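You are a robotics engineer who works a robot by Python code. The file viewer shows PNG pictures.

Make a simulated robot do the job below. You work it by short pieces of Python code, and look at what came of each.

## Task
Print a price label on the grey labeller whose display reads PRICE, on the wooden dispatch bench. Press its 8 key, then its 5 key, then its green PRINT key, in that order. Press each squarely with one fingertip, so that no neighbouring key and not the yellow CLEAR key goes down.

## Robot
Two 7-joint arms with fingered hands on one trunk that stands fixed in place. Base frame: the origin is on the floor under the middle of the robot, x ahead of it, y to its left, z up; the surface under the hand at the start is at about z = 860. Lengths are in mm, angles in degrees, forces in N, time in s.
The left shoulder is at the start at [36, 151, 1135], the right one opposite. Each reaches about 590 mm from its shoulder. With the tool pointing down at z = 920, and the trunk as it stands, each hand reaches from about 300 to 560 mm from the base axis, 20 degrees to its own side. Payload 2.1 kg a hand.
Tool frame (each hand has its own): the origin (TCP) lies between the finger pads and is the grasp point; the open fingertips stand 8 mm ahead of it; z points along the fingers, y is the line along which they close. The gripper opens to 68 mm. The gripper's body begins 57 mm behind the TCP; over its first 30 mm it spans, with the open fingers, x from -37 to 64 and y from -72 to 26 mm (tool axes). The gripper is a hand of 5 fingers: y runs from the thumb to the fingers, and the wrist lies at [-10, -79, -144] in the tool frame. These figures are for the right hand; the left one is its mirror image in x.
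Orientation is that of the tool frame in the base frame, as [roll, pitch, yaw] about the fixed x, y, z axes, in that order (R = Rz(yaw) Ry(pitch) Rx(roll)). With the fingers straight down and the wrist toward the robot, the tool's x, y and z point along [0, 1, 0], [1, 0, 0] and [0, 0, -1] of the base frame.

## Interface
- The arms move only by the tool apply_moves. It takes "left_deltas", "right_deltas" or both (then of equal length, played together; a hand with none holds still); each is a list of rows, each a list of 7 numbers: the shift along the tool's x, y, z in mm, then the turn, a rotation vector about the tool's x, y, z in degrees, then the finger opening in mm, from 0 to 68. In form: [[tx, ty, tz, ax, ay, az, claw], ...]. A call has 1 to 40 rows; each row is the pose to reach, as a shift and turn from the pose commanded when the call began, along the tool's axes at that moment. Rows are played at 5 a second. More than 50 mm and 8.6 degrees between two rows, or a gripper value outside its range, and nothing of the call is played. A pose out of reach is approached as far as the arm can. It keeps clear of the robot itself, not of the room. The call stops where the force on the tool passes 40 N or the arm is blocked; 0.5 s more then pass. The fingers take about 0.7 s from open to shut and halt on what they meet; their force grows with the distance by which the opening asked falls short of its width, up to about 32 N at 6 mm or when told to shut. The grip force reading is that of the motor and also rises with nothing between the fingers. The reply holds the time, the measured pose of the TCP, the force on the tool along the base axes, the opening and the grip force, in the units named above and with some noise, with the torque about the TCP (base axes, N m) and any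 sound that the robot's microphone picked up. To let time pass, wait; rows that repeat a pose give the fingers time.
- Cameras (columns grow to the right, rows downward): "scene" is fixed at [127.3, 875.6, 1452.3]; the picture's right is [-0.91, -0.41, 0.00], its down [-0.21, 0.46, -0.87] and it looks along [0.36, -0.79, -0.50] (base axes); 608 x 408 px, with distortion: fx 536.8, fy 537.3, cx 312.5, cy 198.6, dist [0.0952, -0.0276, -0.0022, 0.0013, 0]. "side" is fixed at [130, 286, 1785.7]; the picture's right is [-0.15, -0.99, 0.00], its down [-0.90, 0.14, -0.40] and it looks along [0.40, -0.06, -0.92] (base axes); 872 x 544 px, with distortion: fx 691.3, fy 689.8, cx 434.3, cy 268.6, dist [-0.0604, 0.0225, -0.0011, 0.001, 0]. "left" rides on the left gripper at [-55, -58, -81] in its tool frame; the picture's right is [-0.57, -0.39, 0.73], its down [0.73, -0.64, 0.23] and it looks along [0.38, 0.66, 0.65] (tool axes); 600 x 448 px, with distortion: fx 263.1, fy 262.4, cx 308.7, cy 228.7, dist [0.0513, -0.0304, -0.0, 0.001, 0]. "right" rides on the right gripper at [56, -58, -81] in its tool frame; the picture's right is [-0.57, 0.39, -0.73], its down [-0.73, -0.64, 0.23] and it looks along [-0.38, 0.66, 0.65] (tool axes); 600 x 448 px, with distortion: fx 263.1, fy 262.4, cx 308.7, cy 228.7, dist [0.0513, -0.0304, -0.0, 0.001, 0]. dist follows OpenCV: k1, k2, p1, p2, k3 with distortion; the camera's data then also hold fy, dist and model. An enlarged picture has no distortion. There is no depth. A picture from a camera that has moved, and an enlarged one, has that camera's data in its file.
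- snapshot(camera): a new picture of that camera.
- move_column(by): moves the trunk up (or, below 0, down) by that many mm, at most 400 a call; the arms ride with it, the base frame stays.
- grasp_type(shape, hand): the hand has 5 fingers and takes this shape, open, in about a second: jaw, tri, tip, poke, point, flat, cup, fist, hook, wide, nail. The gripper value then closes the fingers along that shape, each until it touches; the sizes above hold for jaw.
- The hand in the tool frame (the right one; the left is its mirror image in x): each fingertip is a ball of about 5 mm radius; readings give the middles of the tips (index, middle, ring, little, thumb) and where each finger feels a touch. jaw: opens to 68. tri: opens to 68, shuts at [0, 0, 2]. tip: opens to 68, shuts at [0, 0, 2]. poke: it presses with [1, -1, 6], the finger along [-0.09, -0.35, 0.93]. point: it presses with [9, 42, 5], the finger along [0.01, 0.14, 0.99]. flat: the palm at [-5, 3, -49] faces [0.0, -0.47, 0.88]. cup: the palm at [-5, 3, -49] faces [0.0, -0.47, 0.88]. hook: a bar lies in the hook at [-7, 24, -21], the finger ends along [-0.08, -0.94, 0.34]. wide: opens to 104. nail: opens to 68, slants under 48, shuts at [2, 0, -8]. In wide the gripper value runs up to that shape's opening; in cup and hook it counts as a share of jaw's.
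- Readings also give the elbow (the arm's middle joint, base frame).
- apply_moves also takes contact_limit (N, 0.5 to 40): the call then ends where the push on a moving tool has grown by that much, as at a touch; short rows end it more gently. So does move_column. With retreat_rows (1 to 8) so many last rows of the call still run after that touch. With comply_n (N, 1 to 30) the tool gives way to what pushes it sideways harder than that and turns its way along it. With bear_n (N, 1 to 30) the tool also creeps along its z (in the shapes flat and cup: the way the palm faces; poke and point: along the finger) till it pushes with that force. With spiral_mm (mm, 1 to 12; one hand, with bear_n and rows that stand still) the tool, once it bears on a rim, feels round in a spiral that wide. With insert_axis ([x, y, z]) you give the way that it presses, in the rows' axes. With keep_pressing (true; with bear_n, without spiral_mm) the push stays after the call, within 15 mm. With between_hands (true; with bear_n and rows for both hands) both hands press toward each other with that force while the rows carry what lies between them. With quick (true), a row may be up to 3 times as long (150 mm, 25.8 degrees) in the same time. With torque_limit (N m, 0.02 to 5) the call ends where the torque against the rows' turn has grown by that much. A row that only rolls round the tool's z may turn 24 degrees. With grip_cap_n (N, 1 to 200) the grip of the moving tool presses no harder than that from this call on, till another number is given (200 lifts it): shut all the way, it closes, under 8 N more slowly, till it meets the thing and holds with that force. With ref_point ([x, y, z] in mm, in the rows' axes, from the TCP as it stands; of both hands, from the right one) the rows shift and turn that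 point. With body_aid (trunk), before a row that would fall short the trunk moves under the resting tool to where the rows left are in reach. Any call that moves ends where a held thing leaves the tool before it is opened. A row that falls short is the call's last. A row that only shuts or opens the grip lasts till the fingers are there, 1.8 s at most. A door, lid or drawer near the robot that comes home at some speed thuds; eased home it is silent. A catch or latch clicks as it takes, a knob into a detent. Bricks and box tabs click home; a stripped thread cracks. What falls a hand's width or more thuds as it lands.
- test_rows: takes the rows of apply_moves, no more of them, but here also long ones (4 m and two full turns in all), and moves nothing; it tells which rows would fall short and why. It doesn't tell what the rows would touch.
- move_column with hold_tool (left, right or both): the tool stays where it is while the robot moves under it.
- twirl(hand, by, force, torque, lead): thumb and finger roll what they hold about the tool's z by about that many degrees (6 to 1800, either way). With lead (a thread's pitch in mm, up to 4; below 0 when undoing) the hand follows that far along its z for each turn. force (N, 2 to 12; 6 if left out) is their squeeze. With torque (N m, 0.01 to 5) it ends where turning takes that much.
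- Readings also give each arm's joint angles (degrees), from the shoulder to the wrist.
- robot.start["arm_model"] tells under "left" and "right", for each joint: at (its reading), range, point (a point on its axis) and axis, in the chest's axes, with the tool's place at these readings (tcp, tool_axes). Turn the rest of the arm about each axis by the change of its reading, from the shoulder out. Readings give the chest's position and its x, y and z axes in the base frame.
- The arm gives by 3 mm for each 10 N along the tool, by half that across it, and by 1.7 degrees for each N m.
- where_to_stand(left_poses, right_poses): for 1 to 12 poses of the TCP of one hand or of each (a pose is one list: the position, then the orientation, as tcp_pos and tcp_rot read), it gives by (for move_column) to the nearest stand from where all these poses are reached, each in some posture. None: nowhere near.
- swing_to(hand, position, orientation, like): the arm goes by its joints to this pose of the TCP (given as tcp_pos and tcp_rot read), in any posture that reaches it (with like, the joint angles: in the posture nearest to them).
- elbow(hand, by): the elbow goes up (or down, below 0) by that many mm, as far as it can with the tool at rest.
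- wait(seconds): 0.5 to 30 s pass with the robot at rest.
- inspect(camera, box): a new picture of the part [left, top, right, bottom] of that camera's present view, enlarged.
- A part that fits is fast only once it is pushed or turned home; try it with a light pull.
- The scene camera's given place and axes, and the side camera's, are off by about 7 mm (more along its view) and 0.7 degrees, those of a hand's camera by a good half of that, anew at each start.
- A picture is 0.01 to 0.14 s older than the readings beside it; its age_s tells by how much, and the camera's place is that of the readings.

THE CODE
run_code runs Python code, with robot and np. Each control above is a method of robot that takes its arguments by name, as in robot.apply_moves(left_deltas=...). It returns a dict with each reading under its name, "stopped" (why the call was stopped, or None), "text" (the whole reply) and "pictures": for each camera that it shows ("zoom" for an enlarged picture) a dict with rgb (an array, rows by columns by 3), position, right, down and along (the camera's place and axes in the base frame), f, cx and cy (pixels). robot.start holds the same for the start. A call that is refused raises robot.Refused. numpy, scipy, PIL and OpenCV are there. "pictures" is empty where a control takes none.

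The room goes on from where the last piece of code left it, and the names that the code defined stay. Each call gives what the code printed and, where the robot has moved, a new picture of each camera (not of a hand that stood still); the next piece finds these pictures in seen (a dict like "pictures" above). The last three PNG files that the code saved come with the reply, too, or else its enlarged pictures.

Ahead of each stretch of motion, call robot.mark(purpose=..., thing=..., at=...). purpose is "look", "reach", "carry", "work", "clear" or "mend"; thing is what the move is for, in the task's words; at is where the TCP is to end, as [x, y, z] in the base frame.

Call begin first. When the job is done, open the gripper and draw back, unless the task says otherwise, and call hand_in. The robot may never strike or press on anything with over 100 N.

Request:
begin()

```text
The code runs in /workdir/runs/start0.
clock: 0.0
left_tcp_pos: [211.8, 325.1, 1181.8]
left_tcp_rot: [180.0, 0.1, 90.0]
left_force: [0.5, 0.2, -0.4]
left_moment: [0.01, 0.0, 0.01]
left_width: 67.5
left_gripper_force: 0.0
left_shape: jaw
left_fingertips: [[-4.1, 38.1, 1.9], [7.1, 39.0, 3.0], [17.4, 39.5, 1.0], [28.3, 37.4, -13.0], [-0.6, -38.9, 1.4]]
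left_joint angles: [-23.2, 87.0, 91.6, 111.0, 99.0, -115.7, 19.9]
left_elbow: [43.4, 370.2, 1146.6]
right_tcp_pos: [329.2, 57.2, 1246.8]
right_tcp_rot: [-179.9, 0.0, 90.1]
right_force: [0.2, -0.2, -0.1]
right_moment: [0.0, 0.02, 0.01]
right_width: 67.2
right_gripper_force: 0.1
right_shape: jaw
right_fingertips: [[3.8, 37.9, 2.1], [-7.3, 38.6, 3.8], [-18.4, 38.8, 0.1], [-27.7, 36.7, -12.1], [0.4, -38.6, 1.2]]
right_joint angles: [138.9, -1.2, -79.4, 62.6, -87.9, 102.6, -115.2]
right_elbow: [190.4, -120.4, 1293.9]
trunk travel left (down, up): [-375.0, 529.0]
chest position: [21.1, 2.4, 1136.9]
chest axes: [[0.9971, -0.0004, -0.0759], [0.0002, 1.0, -0.0024], [0.0759, 0.0023, 0.9971]]
at 0 s; pictures: scene, right, left, side
```

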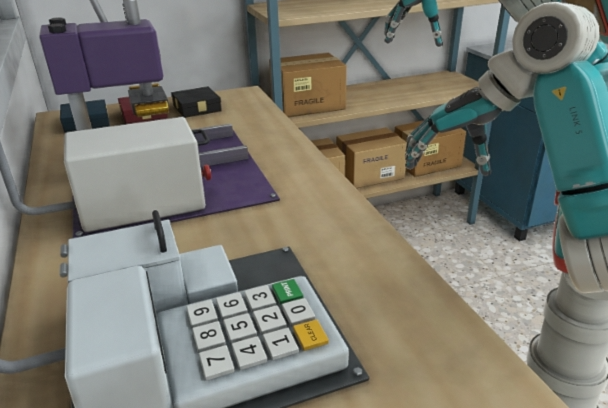

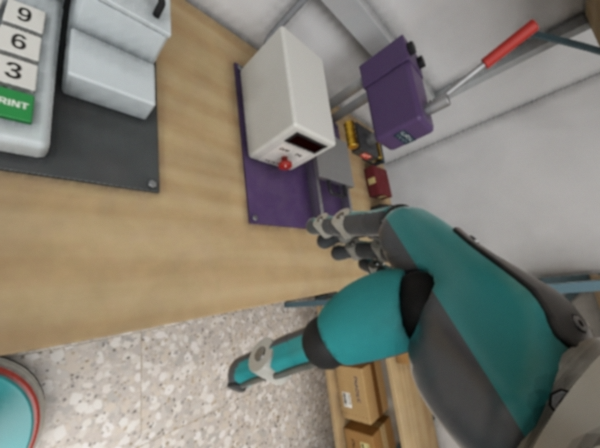

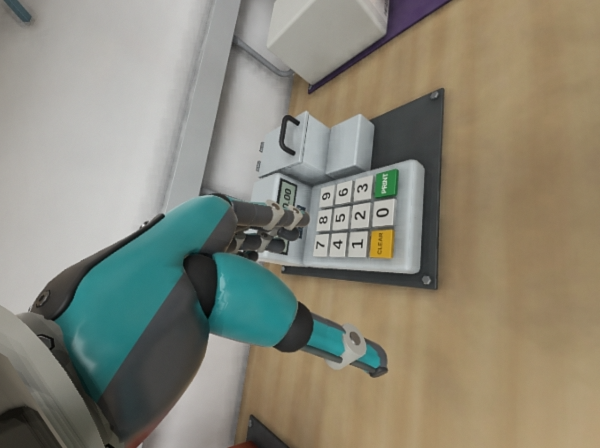

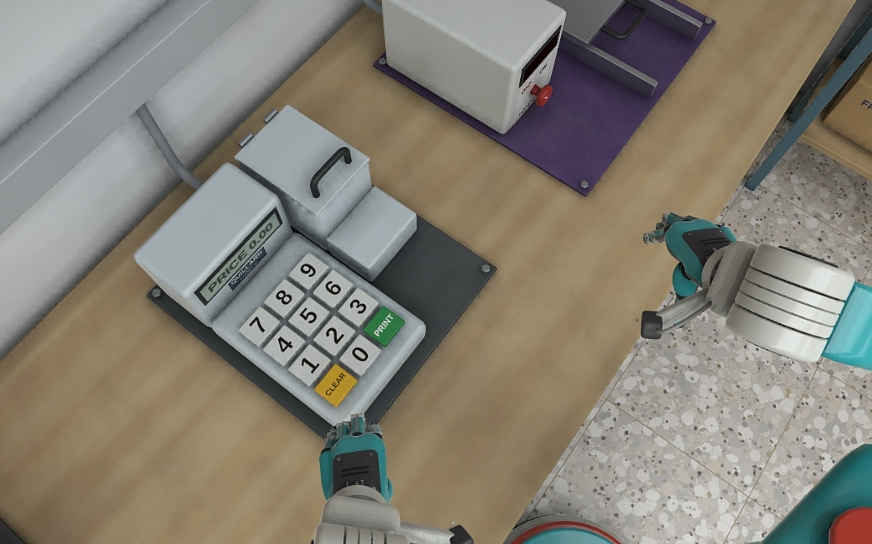

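```python
import json
print(robot.start.keys())
for k,v in robot.start['pictures'].items():
    print(k,{a:(b if a!='rgb' else b.shape) for a,b in v.items()})
print(robot.start['arm_model'])
z1=robot.inspect(camera='side',box=[220,220,440,430])
z2=robot.inspect(camera='scene',box=[160,250,360,400])
z3=robot.inspect(camera='left',box=[285,150,435,290])
for z in (z1,z2,z3):
    print({a:(b if a!='rgb' else b.shape) for a,b in z['pictures']['zoom'].items()})
```

```text
dict_keys(['stopped', 'text', 'clock', 'left_tcp_pos', 'left_tcp_rot', 'left_force', 'left_moment', 'left_width', 'left_gripper_force', 'left_shape', 'left_fingertips', 'left_joint angles', 'left_elbow', 'right_tcp_pos', 'right_tcp_rot', 'right_force', 'right_moment', 'right_width', 'right_gripper_force', 'right_shape', 'right_fingertips', 'right_joint angles', 'right_elbow', 'trunk travel left (down, up)', 'chest position', 'chest axes', 'pictures', 'arm_model'])
scene {'position': array([ 127.3,  875.6, 1452.3]), 'right': array([-0.9109, -0.4127,  0.    ]), 'down': array([-0.2061,  0.455 , -0.8663]), 'along': array([ 0.3575, -0.7891, -0.4995]), 'f': 536.8, 'cx': 312.5, 'cy': 198.6, 'fy': 537.3, 'dist': array([ 0.0952, -0.0276, -0.0022,  0.0013,  0.    ]), 'model': 'radial', 'age_s': 0.021, 'rgb': (408, 608, 3)}
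right {'position': array([ 270.7,  113.3, 1327.4]), 'right': array([ 0.3874, -0.5653,  0.7283]), 'down': array([-0.6414, -0.7327, -0.2276]), 'along': array([ 0.6622, -0.3789, -0.6465]), 'f': 263.1, 'cx': 308.7, 'cy': 228.7, 'fy': 262.4, 'dist': array([ 0.0513, -0.0304, -0.    ,  0.001 ,  0.    ]), 'model': 'radial', 'age_s': 0.052, 'rgb': (448, 600, 3)}
left {'position': array([ 153.3,  269.9, 1262.9]), 'right': array([-0.3885, -0.5664, -0.7269]), 'down': array([-0.6397,  0.7335, -0.2296]), 'along': array([ 0.6632,  0.3759, -0.6472]), 'f': 263.1, 'cx': 308.7, 'cy': 228.7, 'fy': 262.4, 'dist': array([ 0.0513, -0.0304, -0.    ,  0.001 ,  0.    ]), 'model': 'radial', 'age_s': 0.028, 'rgb': (448, 600, 3)}
side {'position': array([ 130. ,  286. , 1785.7]), 'right': array([-0.1499, -0.9887,  0.    ]), 'down': array([-0.9046,  0.1371, -0.4035]), 'along': array([ 0.3989, -0.0605, -0.915 ]), 'f': 691.3, 'cx': 434.3, 'cy': 268.6, 'fy': 689.8, 'dist': array([-0.0604,  0.0225, -0.0011,  0.001 ,  0.    ]), 'model': 'radial', 'age_s': 0.024, 'rgb': (544, 872, 3)}
{'left': {'at': [-23.21, 86.98, 91.6, 110.98, 98.98, -115.65, 19.87], 'range': [[-66.0, 170.0], [-23.0, 147.0], [-147.0, 147.0], [2.0, 144.0], [-164.0, 164.0], [-115.0, 115.0], [-172.0, 172.0]], 'point': [[16.4, 89.0, 0.3], [16.4, 148.2, 0.4], [15.1, 213.6, -2.6], [21.1, 367.6, 13.9], [46.4, 371.6, 78.3], [94.1, 329.1, 199.6], [130.6, 329.2, 158.4]], 'axis': [[0.0002, -1.0, -0.0024], [0.9203, 0.0011, -0.3913], [0.0208, -0.9987, 0.0461], [0.9308, 0.0025, -0.3654], [-0.3481, 0.3105, -0.8846], [-0.2551, -0.9393, -0.2293], [-0.6624, -0.0029, 0.7491]], 'slides': [False, False, False, False, False, False, False], 'tcp': [184.4, 319.7, 62.3], 'tool_axes': [[0.0006, 1.0, 0.0044], [0.9969, -0.0009, 0.0782], [0.0782, 0.0043, -0.9969]]},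 'right': {'at': [138.9, -1.18, -79.43, 62.62, -87.86, 102.64, -115.22], 'range': [[-66.0, 170.0], [-23.0, 147.0], [-147.0, 147.0], [2.0, 144.0], [-164.0, 164.0], [-115.0, 115.0], [-172.0, 172.0]], 'point': [[16.5, -94.4, -0.2], [16.5, -153.5, -0.3], [59.4, -152.3, 49.2], [155.7, -124.5, 167.4], [182.9, -78.7, 211.7], [205.7, 42.1, 272.4], [242.1, 42.3, 231.2]], 'axis': [[0.0002, -1.0, -0.0024], [0.7556, 0.0017, -0.655], [0.6549, 0.0189, 0.7555], [-0.7403, -0.1851, 0.6463], [0.1661, 0.8812, 0.4427], [-0.6786, 0.4278, -0.597], [0.6618, 0.0036, -0.7497]], 'slides': [False, False, False, False, False, False, False], 'tcp': [295.8, 52.6, 135.2], 'tool_axes': [[-0.001, 1.0, 0.0039], [0.997, 0.0007, 0.0773], [0.0773, 0.004, -0.997]]}}
{'position': array([ 130. ,  286. , 1785.7]), 'right': array([-0.1499, -0.9887,  0.    ]), 'down': array([-0.9046,  0.1371, -0.4035]), 'along': array([ 0.3989, -0.0605, -0.915 ]), 'f': 1773.6, 'cx': 706.3, 'cy': 125.4, 'age_s': 0.024, 'rgb': (545, 872, 3)}
{'position': array([ 127.3,  875.6, 1452.3]), 'right': array([-0.9109, -0.4127,  0.    ]), 'down': array([-0.2061,  0.455 , -0.8663]), 'along': array([ 0.3575, -0.7891, -0.4995]), 'f': 1485.6, 'cx': 448.0, 'cy': -141.5, 'age_s': 0.021, 'rgb': (410, 608, 3)}
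{'position': array([ 153.3,  269.9, 1262.9]), 'right': array([-0.3885, -0.5664, -0.7269]), 'down': array([-0.6397,  0.7335, -0.2296]), 'along': array([ 0.6632,  0.3759, -0.6472]), 'f': 840.9, 'cx': 138.1, 'cy': 250.9, 'age_s': 0.028, 'rgb': (447, 600, 3)}
at 0 s; pictures: 002_zoom.png, 003_zoom.png, 004_zoom.png
```

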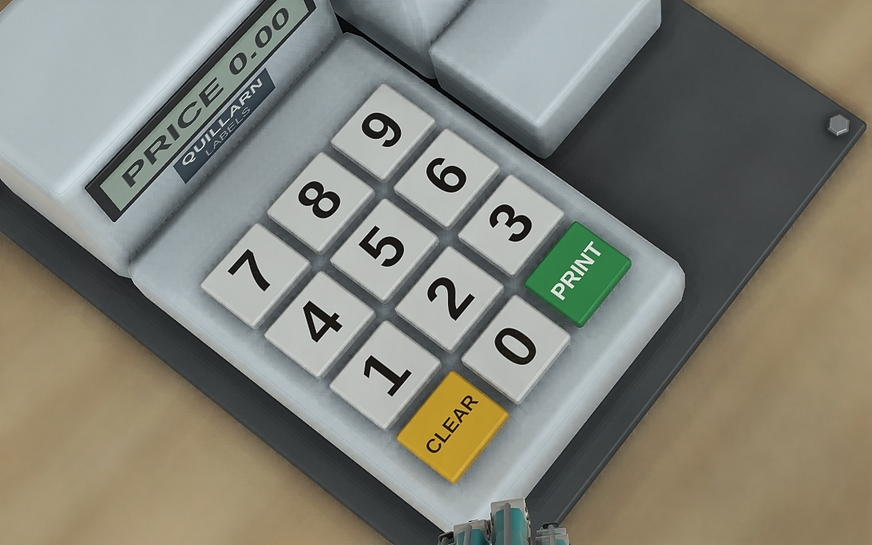

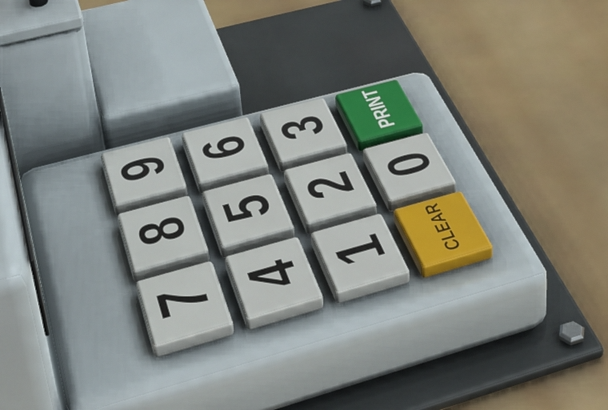

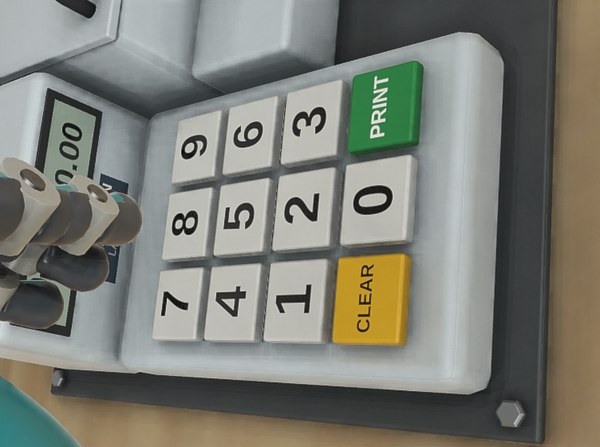

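```python
Z=[z['pictures']['zoom'] for z in (z1,z2,z3)]
px=[{'8':(320,201),'5':(386,248),'P':(577,272),'9':(383,131),'7':(255,274),'C':(453,425),'0':(516,347),'2':(450,297),'4':(320,322),'1':(385,373),'6':(446,177),'3':(511,223)},
{'9':(144,172),'8':(163,234),'7':(185,304),'6':(225,152),'5':(248,211),'4':(274,279),'3':(303,131),'2':(331,190),'1':(360,254),'P':(379,112),'0':(410,168),'C':(443,230)},
{'9':(197,146),'8':(189,223),'7':(178,304),'6':(249,136),'5':(242,218),'4':(233,302),'3':(312,123),'2':(303,209),'1':(295,301),'P':(384,107),'0':(376,200),'C':(369,299)}]
def ray(c,p):
    d=c['along']+c['right']*(p[0]-c['cx'])/c['f']+c['down']*(p[1]-c['cy'])/c['f']
    return np.array(c['position']),d/np.linalg.norm(d)
def tri(rs):
    A=np.zeros((3,3));b=np.zeros(3)
    for o,d in rs:
        M=np.eye(3)-np.outer(d,d);A+=M;b+=M@o
    X=np.linalg.solve(A,b)
    return X,[np.linalg.norm(np.cross(X-o,d)) for o,d in rs]
K={}
np.set_printoptions(precision=1,suppress=True)
for k in '789456123C0P':
    X,e=tri([ray(c,p[k]) for c,p in zip(Z,px)]);K[k]=X
    print(k,X,np.array(e), [tri([ray(Z[i],px[i][k]),ray(Z[j],px[j][k])])[0] for i,j in((0,1),(0,2),(1,2))])
P=np.array(list(K.values()));c=P.mean(0);u,s,vt=np.linalg.svd(P-c);print(c,s);print(np.round(vt,3).tolist())
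```

```text
7 [454.6 467.9 917.4] [6.3 5.1 1.7] [array([453.6, 469.1, 920.5]), array([466.3, 474.6, 902.4]), array([451.3, 466. , 917. ])]
8 [490.5 432.5 916.3] [6.3 4.7 1.9] [array([489.5, 433.8, 919.5]), array([503.2, 438.2, 900.8]), array([487. , 430.7, 916.1])]
9 [525.8 397.5 916.1] [5.9 4.7 1.3] [array([525.3, 398.3, 918.1]), array([537.8, 401.6, 903.2]), array([521.9, 396.5, 916.4])]
4 [423.8 436.9 918. ] [6.  5.  1.4] [array([423.1, 438. , 920.4]), array([434.7, 442.6, 902.8]), array([420.6, 435.3, 917.8])]
5 [458.8 401.7 917.8] [5.6 4.2 1.5] [array([458.9, 402. , 919.2]), array([469.6, 406. , 903.6]), array([455.1, 401.1, 918.3])]
6 [493.9 367.5 917.7] [5.4 4.5 1. ] [array([493.9, 367.6, 918.6]), array([504.6, 370.5, 905.5]), array([489.9, 367.2, 918.4])]
1 [392.1 406.4 919.8] [5.3 4.5 1.3] [array([391.6, 407.5, 921.8]), array([401.8, 411. , 904.7]), array([389.4, 405.1, 919.6])]
2 [427.3 371.2 919.1] [5.1 4.6 0.6] [array([427.1, 371.7, 920.1]), array([436.9, 374.3, 906.4]), array([424. , 370.6, 919.5])]
3 [462.8 336.5 918.4] [5.3 3.9 1.6] [array([463. , 336.7, 919.8]), array([474.2, 339. , 903.3]), array([458.9, 336.3, 919.2])]
C [360.9 375.4 920.7] [4.7 4.  1.1] [array([360.5, 376.5, 922.4]), array([369.6, 379. , 905.2]), array([358.5, 374.3, 920.6])]
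0 [395.9 340.6 920.3] [4.8 4.  0.9] [array([395.7, 341.3, 921.6]), array([405.3, 343. , 905.7]), array([393.1, 339.8, 920.5])]
P [431.3 305.7 919. ] [4.8 3.5 1.4] [array([431.4, 306.1, 920.5]), array([441.5, 307.1, 904. ]), array([428.1, 305.4, 919.7])]
[443.1 386.6 918.4] [170.2 140.4   0.9]
[[-0.74, -0.672, 0.026], [-0.672, 0.741, 0.01], [0.027, 0.01, 1.0]]
at 0 s; pictures: none, as the robot has not moved
```

```python
from scipy.spatial.transform import Rotation as Rot
np.set_printoptions(precision=2,suppress=True)
fL=np.array([0.09,-0.35,0.93]);fL/=np.linalg.norm(fL)
tipL=np.array([-1,-1,6.])
R0=Rot.from_euler('xyz',[180,0,90],degrees=True).as_matrix()
def Rpoke(yaw,lean=0):
    # finger vertical (lean: finger tilted outward), heading yaw
    a=np.cross(fL,[0,0,1.]);ang=np.arcsin(np.linalg.norm(a));Rt=Rot.from_rotvec(a/np.linalg.norm(a)*ang).as_matrix()
    return Rot.from_euler('z',yaw,degrees=True).as_matrix()@Rot.from_euler('y',-lean,degrees=True).as_matrix()@R0@Rt
def pose(tip,R):
    return list(np.round(tip-R@tipL,1))+list(np.round(Rot.from_matrix(R).as_euler('xyz',degrees=True),1))
for yaw in (20,32,42):
  for lean in (0,8):
    R=Rpoke(yaw,lean)
    ps=[[float(v) for v in pose(K[k]+[0,0,dz],R)] for k in '85P' for dz in (40,-10)]
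    r=robot.where_to_stand(left_poses=ps)
    print(yaw,lean,R@fL,ps[0],r['text'])
print(r.keys())
```

```text
20 0 [ 0.  0. -1.] [488.9, 433.6, 962.2, 159.4, 5.2, 109.1] by: None
20 8 [ 0.13  0.05 -0.99] [488.1, 433.3, 961.9, 151.3, 5.0, 108.3] by: -100.0
32 0 [ 0.  0. -1.] [488.7, 433.2, 962.2, 159.4, 5.2, 121.1] by: None
32 8 [ 0.12  0.07 -0.99] [488.0, 432.8, 961.9, 151.3, 5.0, 120.3] by: -100.0
42 0 [ 0.  0. -1.] [488.6, 432.9, 962.2, 159.4, 5.2, 131.1] by: -100.0
42 8 [ 0.1   0.09 -0.99] [488.0, 432.3, 961.9, 151.3, 5.0, 130.3] by: -100.0
dict_keys(['stopped', 'text', 'by', 'pictures'])
at 0 s; pictures: scene, side
```

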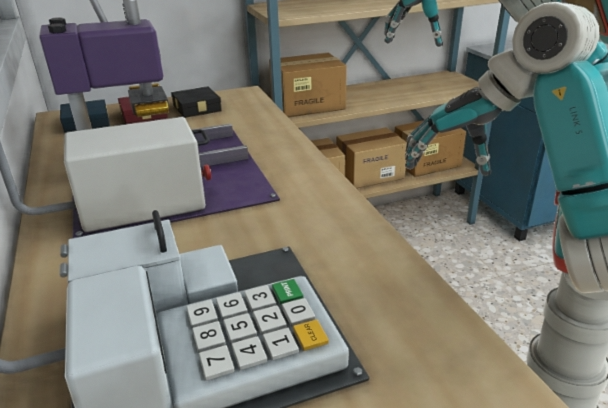

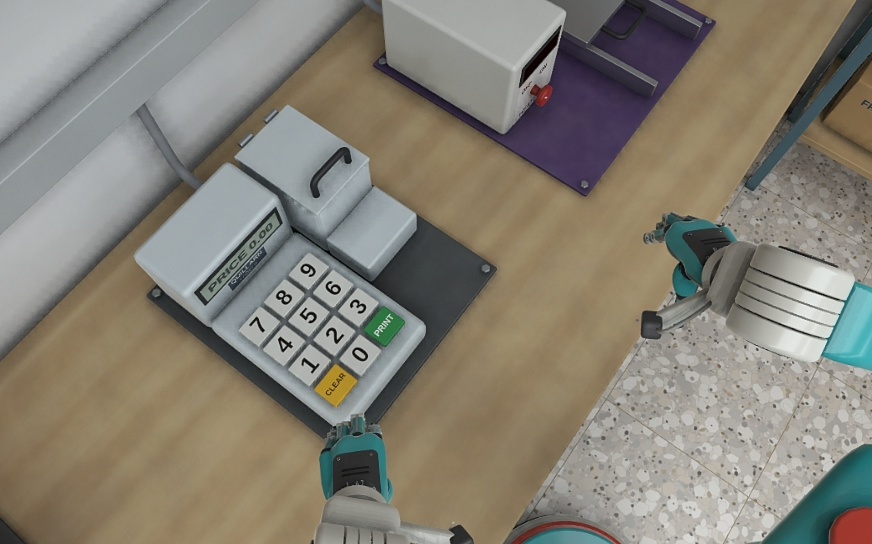

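```python
z4=robot.inspect(camera='side',box=[110,80,510,440])
z5=robot.inspect(camera='scene',box=[40,190,380,408])
z6=robot.inspect(camera='right',box=[0,0,200,200])
```

```text
at 0 s; pictures: 012_zoom.png, 013_zoom.png, 014_zoom.png
```

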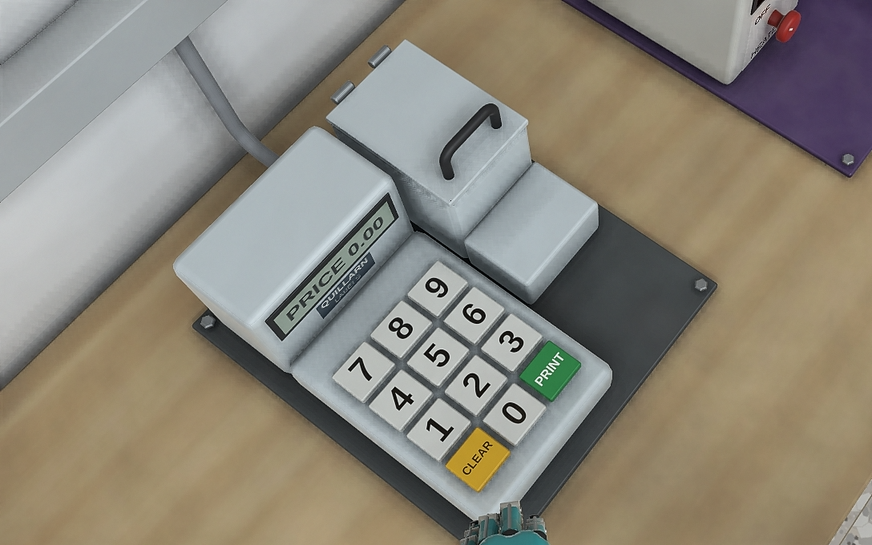

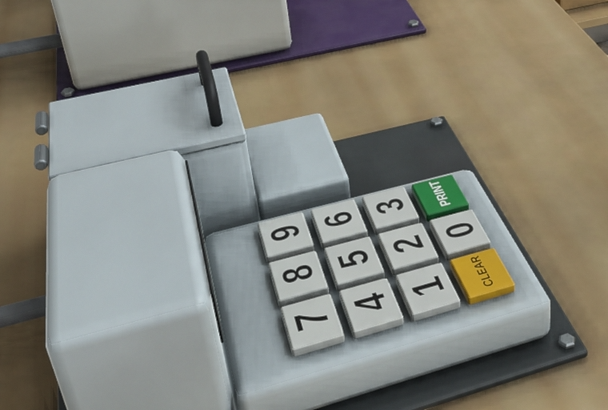

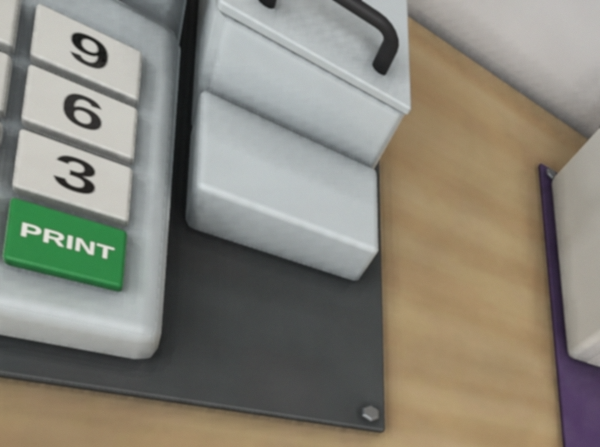

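```python
from scipy.optimize import least_squares
zz=lambda z:z['pictures']['zoom']
obs=[]
for cam,c,p in zip(('side','scene','left'),Z,px):
    for k,v in p.items(): obs.append((cam,c,k,v))
for k,v in {'bNR':(701,285),'bFL':(208,321),'bP':(848,159),'lidFL':(450,205),'lidFR':(528,122),'hL':(448,176),'hR':(496,125)}.items(): obs.append(('side',zz(z4),k,v))
for k,v in {'bNR':(437,121),'bNL':(566,341),'bP':(413,23),'lidFL':(245,135),'lidFR':(227,68),'hL':(216,123)}.items(): obs.append(('scene',zz(z5),k,v))
for k,v in {'9':(87,50),'6':(82,112),'3':(75,176),'P':(66,243),'bNR':(370,412),'lidFR':(410,108),'hR':(381,68)}.items(): obs.append(('right',zz(z6),k,v))
for k,v in {'bNL':(510,414),'bFL':(58,378)}.items(): obs.append(('left',zz(z3),k,v))
import cv2
def und(c,p):
    Km=np.array([[c['f'],0,c['cx']],[0,c['fy'],c['cy']],[0,0,1]])
    q=cv2.undistortPoints(np.array([[p]],float),Km,np.array(c['dist']),P=np.array([[c['f'],0,c['cx']],[0,c['f'],c['cy']],[0,0,1]]))
    return tuple(q[0,0])
S=robot.start['pictures']
obs.append(('left',S['left'],'bNR',und(S['left'],(435,96))))
obs.append(('right',S['right'],'bP',und(S['right'],(254,218))))
def BA(obs,verbose=True):
    cams=['side','scene','left','right'];names=sorted({o[2] for o in obs})
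    X0=np.array([tri([ray(o[1],o[3]) for o in obs if o[2]==n])[0] for n in names])
    sig={'side':(5,.45),'scene':(5,.45),'left':(2.5,.25),'right':(2.5,.25)}
    def res(x):
        C=x[:24].reshape(4,6);X=x[24:].reshape(-1,3);r=[]
        for cam,c,k,v in obs:
            d=C[cams.index(cam)];A=np.array([c['right'],c['down'],c['along']])
            q=Rot.from_rotvec(np.radians(d[3:])).apply(A@(X[names.index(k)]-c['position'])-d[:3])
            r+=[(c['f']*q[0]/q[2]+c['cx']-v[0])/1.5,(c['f']*q[1]/q[2]+c['cy']-v[1])/1.5]
        for i,cam in enumerate(cams): r+=list(C[i,:3]/sig[cam][0])+list(C[i,3:]/sig[cam][1])
        return np.array(r)
    s=least_squares(res,np.r_[np.zeros(24),X0.ravel()],loss='soft_l1',f_scale=2)
    cov=np.linalg.inv(s.jac.T@s.jac);sd=np.sqrt(np.diag(cov))[24:].reshape(-1,3)
    X=s.x[24:].reshape(-1,3)
    if verbose:
        print(s.x[:24].reshape(4,6),np.sqrt(np.mean(s.fun**2)))
        for n,a,b in zip(names,X,sd): print(n,a,b)
    return dict(zip(names,X)),s.x[:24].reshape(4,6)
KB,CB=BA(obs)
print('housing',tri([ray(zz(z4),(393,180)),ray(zz(z5),(180,152))]),tri([ray(zz(z4),(253,328)),ray(zz(z5),(213,332))]))
```

```text
[[ 0.54  1.57  3.53  0.13 -0.1   0.44]
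 [-4.47  1.21 -1.1   0.35  0.08 -0.5 ]
 [ 1.77 -0.01 -2.64  0.07 -0.08  0.05]
 [ 0.44 -2.15  0.04  0.01 -0.05 -0.12]] 0.3855427971489906
0 [399.91 340.14 908.77] [2.86 2.32 4.31]
1 [395.53 407.11 909.18] [2.79 2.48 4.13]
2 [431.28 371.44 908.46] [2.99 2.41 4.26]
3 [467.53 335.96 907.32] [3.15 2.34 4.3 ]
4 [427.18 438.05 908.16] [2.93 2.58 4.1 ]
5 [462.8  402.39 907.86] [3.13 2.51 4.21]
6 [498.74 367.54 907.2 ] [3.32 2.43 4.29]
7 [457.94 469.54 908.41] [3.08 2.7  4.1 ]
8 [494.29 433.77 907.33] [3.29 2.62 4.22]
9 [529.51 398.79 907.78] [3.5  2.53 4.29]
C [364.15 375.53 909.26] [2.68 2.39 4.19]
P [435.76 304.65 907.51] [2.99 2.28 4.34]
bFL [551.26 627.81 854.71] [4.79 4.46 6.22]
bNL [295.   373.19 863.56] [2.54 2.5  4.72]
bNR [518.71 149.65 860.34] [4.01 2.63 5.79]
bP [640.18 -27.7  855.55] [5.87 4.44 7.39]
hL [605.89 372.5  979.71] [4.13 2.72 4.34]
hR [654.18 324.57 977.67] [5.07 2.76 4.93]
lidFL [577.41 373.12 976.59] [3.91 2.68 4.28]
lidFR [653.62 295.88 977.12] [4.47 2.46 4.24]
housing (array([600.82, 418.79, 992.44]), [np.float64(5.499406592130669), np.float64(5.499406592130979)]) (array([479.06, 545.04, 976.96]), [np.float64(10.728728162412345), np.float64(10.72872816241232)])
at 0 s; pictures: none, as the robot has not moved
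```

```python
for yaw in (35,45,55):
  for lean in (0,4,8,12):
    R=Rpoke(yaw,lean)
    ps=[[float(v) for v in pose(KB[k]+[0,0,dz],R)] for k in '85P' for dz in (40,-12)]
    r=robot.where_to_stand(left_poses=ps)
    print(yaw,lean,r['text'])
def cur(r): return np.array(r['left_tcp_pos'],float),Rot.from_euler('xyz',r['left_tcp_rot'],degrees=True).as_matrix()
def row(p0,Ra,p,Rb,g): return [float(v) for v in list(Ra.T@(p-p0))+list(Rot.from_matrix(Ra.T@Rb).as_rotvec(degrees=True))+[g]]
p0,Ra=cur(robot.start)
R=Rpoke(45,4)
print(robot.test_rows(left_deltas=[row(p0,Ra,KB[k]+[0,0,dz]-R@tipL,R,68) for k,dz in (('8',40),('8',-10),('5',-10),('P',-10))])['text'])
```

```text
35 0 by: None
35 4 by: -100.0
35 8 by: -200.0
35 12 by: -200.0
45 0 by: None
45 4 by: -100.0
45 8 by: -200.0
45 12 by: -200.0
55 0 by: None
55 4 by: -100.0
55 8 by: -200.0
55 12 by: -200.0
left hand would fall short: row 1, 2, 3, 4 (row 1: joint 1 at its end (1 is at the shoulder); short by 20.0 mm and 3.0 degrees; another posture of the arm reaches the last pose; with body_aid the robot looks for a place from which the rows are in reach)
left fingertips at the last pose, as now bent (base frame): [[460.0, 326.0, 918.0], [454.0, 335.0, 917.0], [445.0, 342.0, 919.0], [432.0, 345.0, 929.0], [408.0, 279.0, 887.0]]
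at 0 s; pictures: scene, side
```

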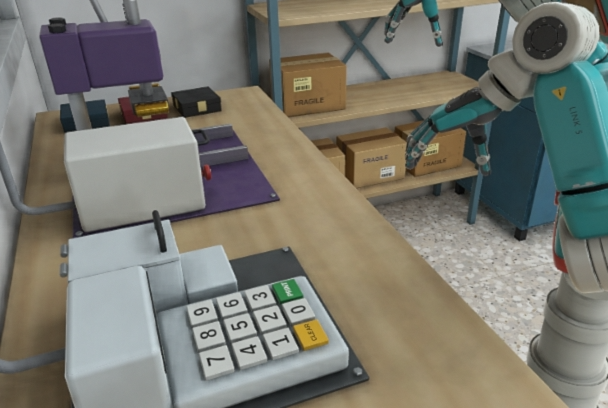

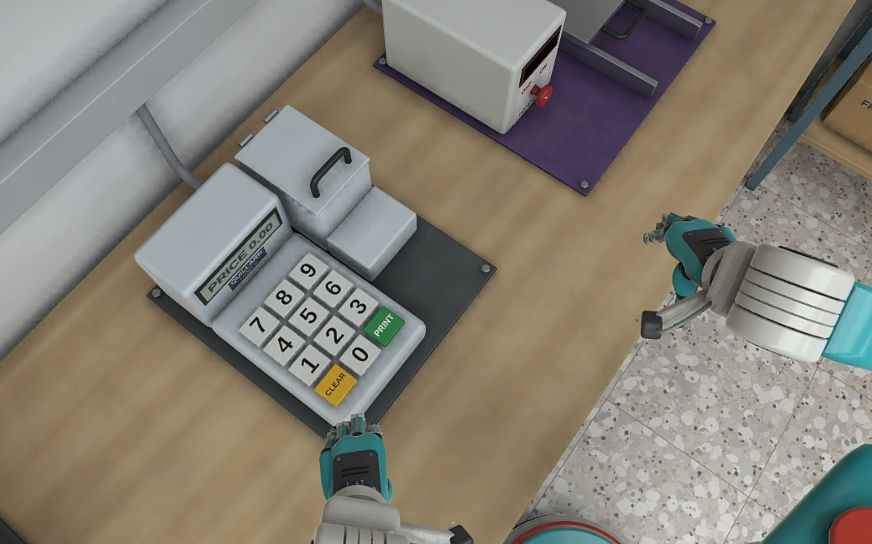

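```python
AM=robot.start['arm_model']['left']
q0=np.array(AM['at']);PT=np.array(AM['point']);AX=np.array(AM['axis']);AX/=np.linalg.norm(AX,axis=1)[:,None];RG=np.array(AM['range'])
def fk(q,cp,ca):
    R=np.eye(3);t=np.zeros(3);pts=[]
    for i in range(7):
        pts.append(R@PT[i]+t)
        Ri=Rot.from_rotvec(AX[i]*np.radians(q[i]-q0[i])).as_matrix()
        t=R@(PT[i]-Ri@PT[i])+t;R=R@Ri
    C=np.array(ca).T
    return C@(R@np.array(AM['tcp'])+t)+cp, C@R@np.array(AM['tool_axes']).T, np.array([C@p+cp for p in pts])
cp0=np.array(robot.start['chest position']);ca0=np.array(robot.start['chest axes'])
print(fk(q0,cp0,ca0))
def ik(p,R,qi,cp,ca,w=0.002):
    def f(q):
        a,b,_=fk(q,cp,ca)
        return np.r_[a-p,3*Rot.from_matrix(R.T@b).as_rotvec(degrees=True),w*(q-qi)]
    s=least_squares(f,np.clip(qi,RG[:,0]+3,RG[:,1]-3),bounds=(RG[:,0]+2,RG[:,1]-2))
    return s.x,np.linalg.norm(s.fun[:6])
for dz in (0,-100,-150,-200):
  for lean in (0,4,8):
    R=Rpoke(40,lean);p=KB['8']+[0,0,-8]-R@tipL
    q,e=ik(p,R,np.array([60,40,0,30,0,0,0.]),cp0+[0,0,dz],ca0)
    pts=fk(q,cp0+[0,0,dz],ca0)[2]
    print(dz,lean,q.round(0),round(e,1),pts[3],pts[5])
```

```text
(array([ 209.76,  322.17, 1184.26]), array([[ 0.,  1.,  0.],
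       [ 1., -0.,  0.],
       [ 0.,  0., -1.]]), array([[  37.49,   91.39, 1135.74],
       [  37.51,  150.59, 1135.7 ],
       [  36.  ,  215.99, 1132.65],
       [  43.27,  370.02, 1148.28],
       [  73.38,  374.16, 1210.56],
       [ 130.14,  331.92, 1327.99],
       [ 163.41,  331.91, 1284.14]]))
0 0 [ 66.  31.   4.  14.  -1. -22.  19.] 5.0 [ 214.73  263.41 1070.77] [ 378.51  367.62 1010.74]
0 4 [ 65.  30.   7.  14.  -6. -17.  22.] 1.0 [ 213.68  262.21 1066.05] [ 376.51  365.31 1001.65]
0 8 [ 57.  28.  13.  25. -10. -18.  23.] 0.0 [ 204.09  258.39 1040.95] [372.19 361.53 992.02]
-100 0 [ 66.  33.   6.  42.   2. -51.  15.] 0.0 [210.32 270.87 972.31] [ 383.11  370.69 1010.59]
-100 4 [ 61.  32.   7.  49.   1. -49.  16.] 0.0 [204.07 270.07 956.15] [ 377.4   365.9  1001.55]
-100 8 [ 56.  31.   9.  53.  -0. -46.  18.] 0.0 [198.55 268.09 942.93] [372.19 361.52 992.02]
-150 0 [ 74.  33.   4.  42.   2. -58.  13.] 0.0 [216.71 272.31 947.99] [ 383.11  370.68 1010.59]
-150 4 [ 68.  33.   5.  50.   2. -56.  14.] 0.0 [211.59 272.8  929.94] [ 377.4   365.89 1001.55]
-150 8 [ 64.  33.   7.  55.   1. -54.  16.] 0.0 [206.53 272.32 915.27] [372.19 361.52 992.02]
-200 0 [ 87.  33.   1.  34.  -1. -60.  10.] 0.0 [221.97 270.26 938.24] [ 383.11  370.68 1010.59]
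-200 4 [ 80.  33.   3.  45.   0. -61.  12.] 0.0 [219.5  272.17 914.54] [ 377.4   365.89 1001.55]
-200 8 [ 74.  34.   4.  52.   0. -60.  13.] 0.0 [215.84 273.24 896.89] [372.19 361.52 992.01]
at 0 s; pictures: none, as the robot has not moved
```

```python
u=np.array([np.cos(np.radians(33)),np.sin(np.radians(33)),0])
for lean in (0,6):
  R=Rpoke(40,lean)
  for dz in (-10,40):
    print(lean,dz,[(d,robot.where_to_stand(left_poses=[[float(v) for v in pose(KB['8']+[0,0,dz]+d*u,R)]])['by']) for d in (-30,-20,-10,-5,0,5,10,15,20,30)])
def ike(p,R,qi,cp,ca,ez):
    def f(q):
        a,b,pts=fk(q,cp,ca)
        return np.r_[a-p,3*Rot.from_matrix(R.T@b).as_rotvec(degrees=True),0.05*(pts[3][2]-ez),0.001*(q-qi)]
    s=least_squares(f,np.clip(qi,RG[:,0]+3,RG[:,1]-3),bounds=(RG[:,0]+2,RG[:,1]-2))
    return s.x,np.linalg.norm(s.fun[:6])
for ez in (980,1020,1060):
  for k in '85P':
    R=Rpoke(40,6);p=KB[k]-R@tipL
    q,e=ike(p,R,np.array([60,50,-60,50,60,-50,0.]),cp0+[0,0,-100],ca0,ez)
    print(ez,k,q.round(0),round(e,1),fk(q,cp0+[0,0,-100],ca0)[2][3])
```

```text
0 -10 [(-30, -200.0), (-20, -200.0), (-10, -200.0), (-5, -200.0), (0, -200.0), (5, None), (10, None), (15, None), (20, None), (30, None)]
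0 40 [(-30, -100.0), (-20, -100.0), (-10, -100.0), (-5, -100.0), (0, None), (5, None), (10, None), (15, None), (20, None), (30, None)]
6 -10 [(-30, -200.0), (-20, -200.0), (-10, -200.0), (-5, -200.0), (0, -200.0), (5, -200.0), (10, -200.0), (15, -200.0), (20, None), (30, None)]
6 40 [(-30, -100.0), (-20, -100.0), (-10, -100.0), (-5, -100.0), (0, -100.0), (5, -100.0), (10, -100.0), (15, None), (20, None), (30, None)]
980 8 [ 65.  50. -36.  52.  22. -45.  43.] 0.0 [181.01 307.6  980.01]
980 5 [ 57.  62. -42.  79.  22. -56.  62.] 0.0 [141.68 336.03 980.  ]
980 P [ 59.  63. -53. 106.  15. -79.  80.] 0.0 [141.89 335.91 980.  ]
1020 8 [ 87.  57. -86.  52.  38. -37.  64.] 0.0 [ 176.88  319.92 1019.97]
1020 5 [ 84.  68. -83.  79.  28. -50.  77.] 0.0 [ 140.92  343.99 1019.97]
1020 P [ 85.  67. -86. 106.  21. -75.  92.] 0.0 [ 144.43  342.07 1019.97]
1060 8 [ 110.   51. -138.   52.   51.  -25.   86.] 0.0 [ 186.52  310.45 1059.92]
1060 5 [ 114.   65. -128.   79.   33.  -43.   93.] 0.0 [ 147.64  339.34 1059.95]
1060 P [ 113.   64. -122.  106.   26.  -70.  104.] 0.0 [ 150.08  337.89 1059.96]
at 0 s; pictures: scene, side
```

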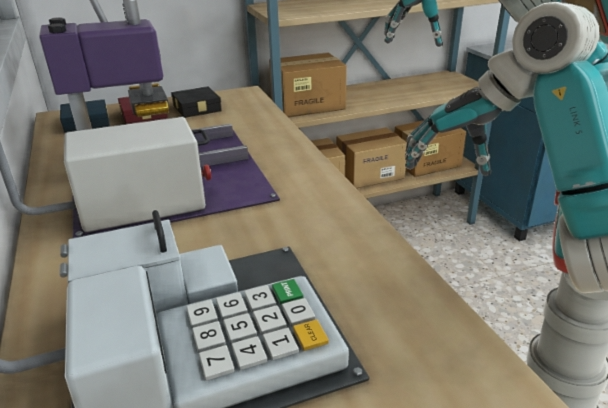

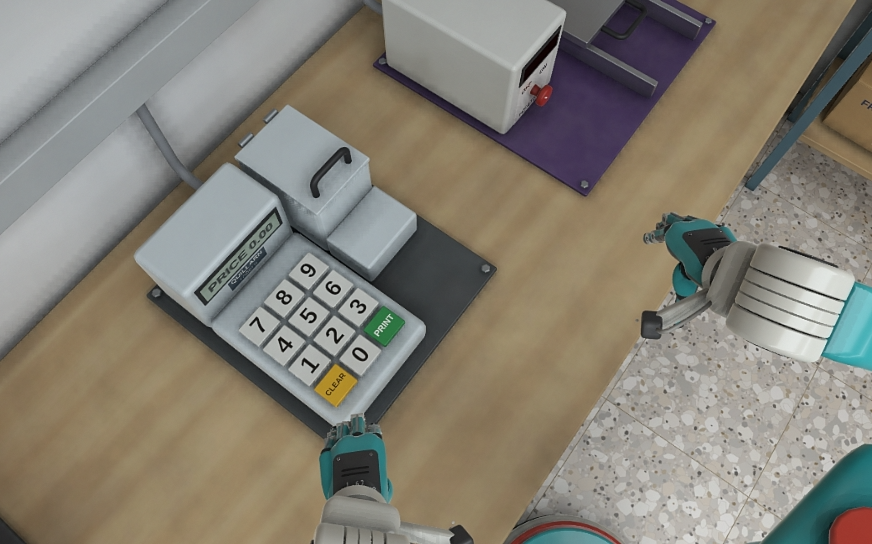

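```python
robot.mark(purpose='reach',thing='8 key of the labeller',at=[488,430,950])
r=robot.grasp_type(shape='poke',hand='left');print(r['text'])
r=robot.move_column(by=-110);print(r['text'])
```

```text
clock: 1.6
left_tcp_pos: [211.7, 324.8, 1182.0]
left_tcp_rot: [-179.9, 0.2, 90.1]
left_force: [0.1, 0.6, 0.0]
left_moment: [-0.03, -0.02, 0.01]
left_width: 0.2
left_gripper_force: 0.1
left_shape: poke
left_fingertips: [[-1.4, 3.8, 3.3], [6.2, -2.5, -30.1], [16.9, -4.2, -33.5], [24.6, -5.3, -36.8], [-7.6, 0.9, -25.8]]
left_joint angles: [-23.2, 87.1, 91.6, 110.9, 99.1, -115.7, 20.0]
left_elbow: [42.4, 372.8, 1147.4]
right_tcp_pos: [329.4, 57.1, 1246.6]
right_tcp_rot: [-179.9, 0.1, 90.1]
right_force: [0.1, -0.7, 0.5]
right_moment: [0.02, 0.03, -0.01]
right_width: 67.2
right_gripper_force: 0.1
right_shape: jaw
right_fingertips: [[3.8, 37.9, 2.1], [-7.3, 38.6, 3.8], [-18.4, 38.8, 0.1], [-27.7, 36.7, -12.1], [0.4, -38.6, 1.2]]
right_joint angles: [138.9, -1.2, -79.5, 62.5, -87.9, 102.7, -115.3]
right_elbow: [190.4, -120.4, 1293.9]
trunk travel left (down, up): [-375.0, 529.0]
chest position: [21.1, 2.4, 1136.9]
chest axes: [[0.9971, -0.0002, -0.0758], [0.0, 1.0, -0.0024], [0.0758, 0.0024, 0.9971]]
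clock: 3.5
left_tcp_pos: [211.0, 324.9, 1071.5]
left_tcp_rot: [-179.9, 0.2, 90.0]
left_force: [0.3, 0.2, 0.5]
left_moment: [-0.01, 0.03, -0.01]
left_width: 0.2
left_gripper_force: 0.1
left_shape: poke
left_fingertips: [[-1.2, 1.4, 2.2], [5.2, -3.3, -31.5], [17.0, -3.9, -35.9], [25.2, -6.5, -41.1], [-4.8, -2.1, -26.5]]
left_joint angles: [-50.6, 84.9, 122.8, 112.2, 101.7, -115.4, 19.8]
left_elbow: [42.6, 369.2, 1033.7]
right_tcp_pos: [329.0, 58.1, 1138.9]
right_tcp_rot: [-179.9, 0.1, 90.1]
right_force: [-0.5, 0.3, 0.3]
right_moment: [-0.01, -0.01, 0.03]
right_width: 67.2
right_gripper_force: 0.1
right_shape: jaw
right_fingertips: [[3.8, 37.9, 2.1], [-7.3, 38.6, 3.8], [-18.4, 38.8, 0.1], [-27.7, 36.7, -12.1], [0.4, -38.6, 1.2]]
right_joint angles: [141.7, -0.4, -76.7, 66.3, -88.5, 105.1, -112.3]
right_elbow: [197.6, -124.3, 1181.5]
trunk travel left (down, up): [-265.0, 639.0]
chest position: [30.6, 2.5, 1026.2]
chest axes: [[0.9916, -0.0003, -0.1294], [0.0, 1.0, -0.0023], [0.1294, 0.0023, 0.9916]]
at 3 s; pictures: scene, right, left, side
```

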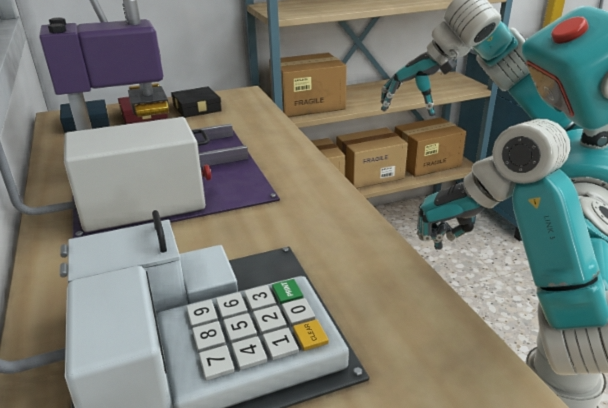

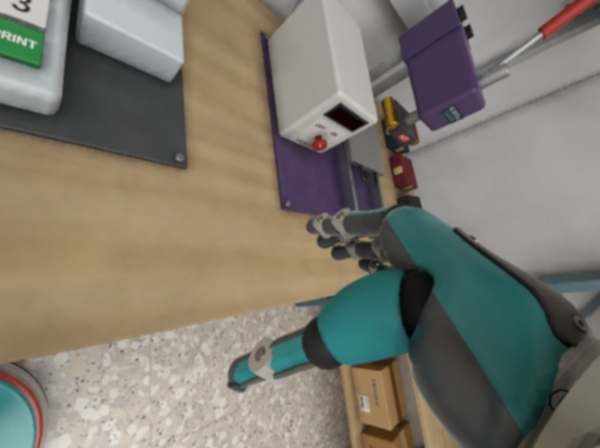

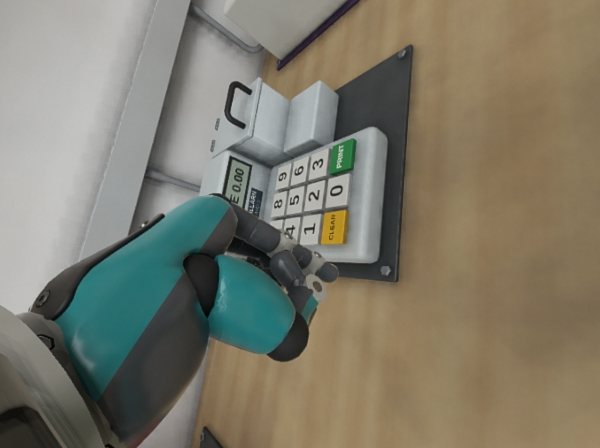

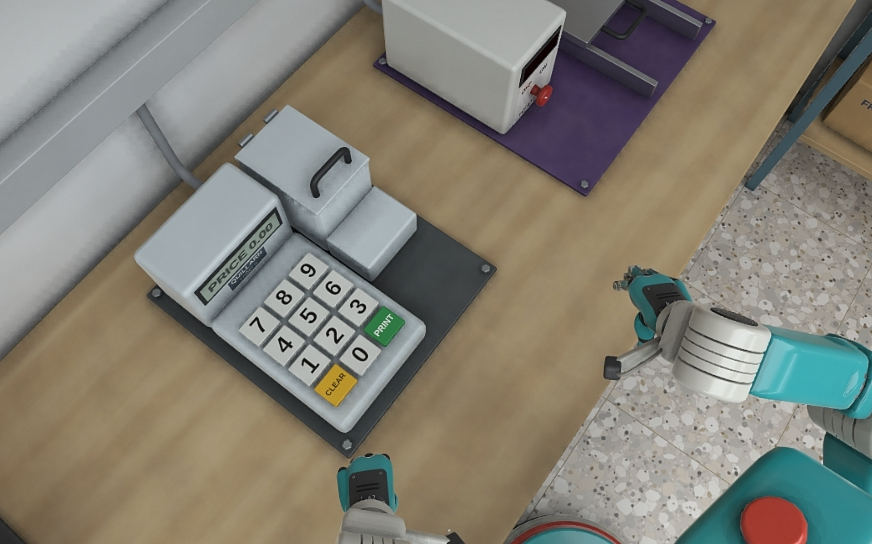

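```python
cp=np.array(r['chest position']);ca=np.array(r['chest axes']);qn=np.array(r['left_joint angles'])
p0,Ra=cur(r);print(fk(qn,cp,ca)[0],p0)
RP=Rpoke(40,5)
hov=KB['8']+[0,0,45]-12*u-RP@tipL
print(hov)
print(robot.test_rows(left_deltas=[row(p0,Ra,p,RP,0) for p in (hov,KB['8']+[0,0,-8]-RP@tipL,KB['5']-RP@tipL,KB['P']-RP@tipL)])['text'])
for ez in (990,1010,1030):
    qt,e=ike(hov,RP,np.array([70,50,-60,50,40,-50,50.]),cp,ca,ez);print(ez,qt.round(0),e)
    for s in np.linspace(0,1,9):
        a,b,pts=fk(qn+(qt-qn)*s,cp,ca);print('  ',a.round(0),b[:,2],pts[3].round(0),(a+b@[-55,-58,-81]).round(0))
```

```text
[ 207.35  322.38 1072.95] [ 211.   324.9 1071.5]
[481.95 427.36 958.06]
every row is in reach
left fingertips at the last pose, as now bent (base frame): [[436.0, 305.0, 913.0], [416.0, 301.0, 941.0], [406.0, 308.0, 944.0], [398.0, 312.0, 947.0], [424.0, 294.0, 938.0]]
990 [ 74.  57. -39.  65.  29. -58.  43.] 1.5687355255509256e-05
   [ 207.  322. 1073.] [ 0.  0. -1.] [  41.  370. 1037.] [ 149.  267. 1154.]
   [ 232.  357. 1063.] [ 0.1  -0.13 -0.99] [  37.  370. 1022.] [ 180.  301. 1147.]
   [ 258.  393. 1041.] [ 0.19 -0.22 -0.96] [  41.  370. 1004.] [ 211.  338. 1129.]
   [ 286.  423. 1010.] [ 0.26 -0.27 -0.93] [ 52. 367. 986.] [ 245.  369. 1102.]
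   [320. 442. 976.] [ 0.31 -0.27 -0.91] [ 70. 363. 971.] [ 284.  387. 1069.]
   [359. 448. 946.] [ 0.32 -0.23 -0.92] [ 94. 356. 962.] [ 327.  388. 1038.]
   [401. 444. 930.] [ 0.33 -0.14 -0.93] [122. 348. 962.] [ 371.  376. 1016.]
   [444. 435. 933.] [ 0.35  0.01 -0.94] [150. 337. 971.] [ 412.  355. 1006.]
   [482. 427. 958.] [ 0.39  0.21 -0.9 ] [175. 326. 990.] [ 445.  333. 1011.]
1010 [ 85.  62. -61.  65.  37. -54.  51.] 1.625873187751188e-05
   [ 207.  322. 1073.] [ 0.  0. -1.] [  41.  370. 1037.] [ 149.  267. 1154.]
   [ 237.  352. 1060.] [ 0.08 -0.15 -0.99] [  40.  370. 1023.] [ 184.  298. 1146.]
   [ 267.  382. 1037.] [ 0.16 -0.25 -0.95] [  45.  370. 1007.] [ 221.  331. 1128.]
   [ 301.  406. 1006.] [ 0.23 -0.31 -0.92] [ 58. 368. 991.] [ 260.  357. 1100.]
   [338. 420. 972.] [ 0.27 -0.32 -0.91] [ 77. 364. 979.] [ 302.  370. 1068.]
   [377. 424. 944.] [ 0.3  -0.27 -0.92] [101. 358. 974.] [ 345.  369. 1039.]
   [416. 422. 929.] [ 0.31 -0.17 -0.93] [126. 350. 977.] [ 385.  357. 1017.]
   [452. 422. 933.] [ 0.34 -0.   -0.94] [150. 342. 989.] [ 420.  342. 1008.]
   [482. 427. 958.] [ 0.39  0.21 -0.9 ] [ 169.  333. 1010.] [ 445.  333. 1011.]
1030 [ 99.  64. -84.  65.  43. -49.  58.] 3.552873442007284e-05
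   [ 207.  322. 1073.] [ 0.  0. -1.] [  41.  370. 1037.] [ 149.  267. 1154.]
   [ 240.  348. 1057.] [ 0.07 -0.17 -0.98] [  42.  370. 1023.] [ 188.  296. 1145.]
   [ 275.  372. 1031.] [ 0.14 -0.29 -0.95] [  49.  370. 1007.] [ 229.  326. 1124.]
   [313. 390. 997.] [ 0.2  -0.36 -0.91] [ 64. 368. 992.] [ 273.  347. 1095.]
   [353. 398. 964.] [ 0.24 -0.37 -0.9 ] [ 84. 363. 983.] [ 318.  354. 1062.]
   [394. 398. 937.] [ 0.27 -0.32 -0.91] [109. 357. 981.] [ 361.  348. 1034.]
   [431. 398. 924.] [ 0.29 -0.2  -0.93] [133. 350. 989.] [ 399.  336. 1014.]
   [462. 406. 930.] [ 0.33 -0.02 -0.94] [ 153.  343. 1006.] [ 428.  328. 1005.]
   [482. 427. 958.] [ 0.39  0.21 -0.9 ] [ 165.  336. 1030.] [ 445.  333. 1011.]
at 3 s; pictures: scene, side
```

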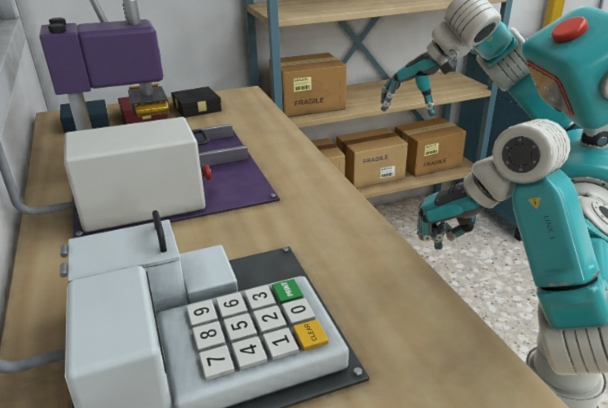

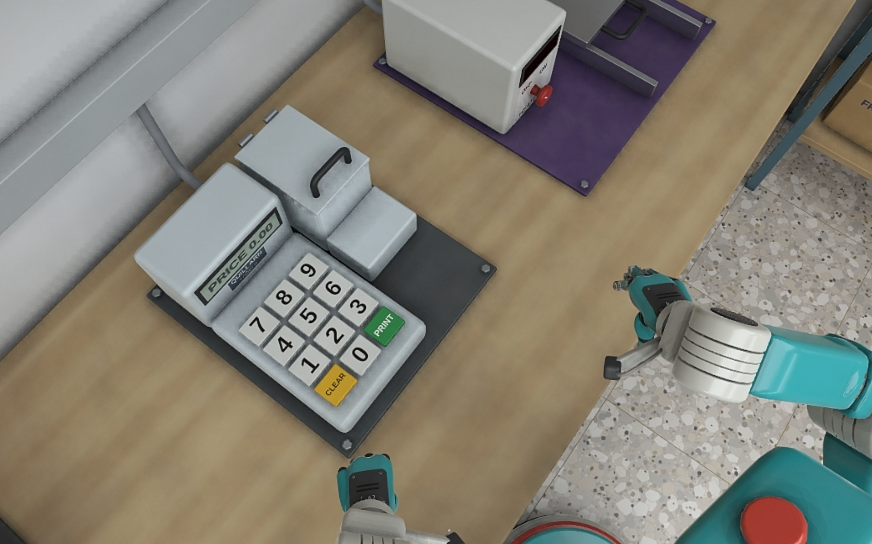

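```python
from scipy.spatial.transform import Slerp
def smooth(p0,Ra,p1,Rb,n,g=0):
    sl=Slerp([0,1],Rot.from_matrix([Ra,Rb]));out=[]
    for i in range(1,n+1):
        t=i/n;s=t*t*(3-2*t)
        out.append(row(p0,Ra,p0+(p1-p0)*s,sl(s).as_matrix(),g))
    return out
hov=KB['8']+[0,0,35]-5*u-RP@tipL
rows=smooth(p0,Ra,hov,RP,13)
t=robot.test_rows(left_deltas=rows)['text'];print(t)
if 'every row is in reach' in t:
    robot.mark(purpose='reach',thing='8 key of the labeller',at=[float(v) for v in hov])
    r=robot.apply_moves(left_deltas=rows);print(r['stopped']);print(r['text']);print(hov)
```

```text
every row is in reach
left fingertips at the last pose, as now bent (base frame): [[490.0, 431.0, 949.0], [470.0, 427.0, 976.0], [461.0, 434.0, 979.0], [452.0, 438.0, 982.0], [479.0, 421.0, 974.0]]
None
clock: 7.1
left_tcp_pos: [486.6, 432.4, 950.8]
left_tcp_rot: [154.3, 4.8, 128.5]
left_force: [0.2, 0.4, -0.7]
left_moment: [0.02, 0.0, 0.01]
left_width: 0.2
left_gripper_force: 0.0
left_shape: poke
left_fingertips: [[-1.0, 0.2, 1.9], [5.2, -3.3, -31.5], [17.0, -3.9, -35.9], [25.2, -6.5, -41.1], [-4.8, -2.1, -26.5]]
left_joint angles: [-56.1, 119.8, 50.1, 64.9, 52.0, -37.6, 73.3]
left_elbow: [164.6, 328.7, 1069.2]
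right_tcp_pos: [328.9, 58.1, 1136.6]
right_tcp_rot: [-179.9, 0.1, 90.1]
right_force: [-0.6, 0.3, -0.5]
right_moment: [0.03, 0.0, 0.0]
right_width: 67.2
right_gripper_force: 0.0
right_shape: jaw
right_fingertips: [[3.8, 37.9, 2.1], [-7.3, 38.6, 3.8], [-18.4, 38.8, 0.1], [-27.7, 36.7, -12.1], [0.4, -38.6, 1.2]]
right_joint angles: [141.2, 0.0, -76.8, 67.8, -88.5, 104.8, -111.3]
right_elbow: [201.5, -127.9, 1185.1]
left joints allow a turn about the tool's z of: [10.0, -50.0]
trunk travel left (down, up): [-265.0, 639.0]
chest position: [32.0, 1.6, 1030.0]
chest axes: [[0.9916, -0.0003, -0.129], [0.0, 1.0, -0.0023], [0.129, 0.0023, 0.9916]]
[487.82 431.17 948.06]
at 7 s; pictures: scene, left, side
```

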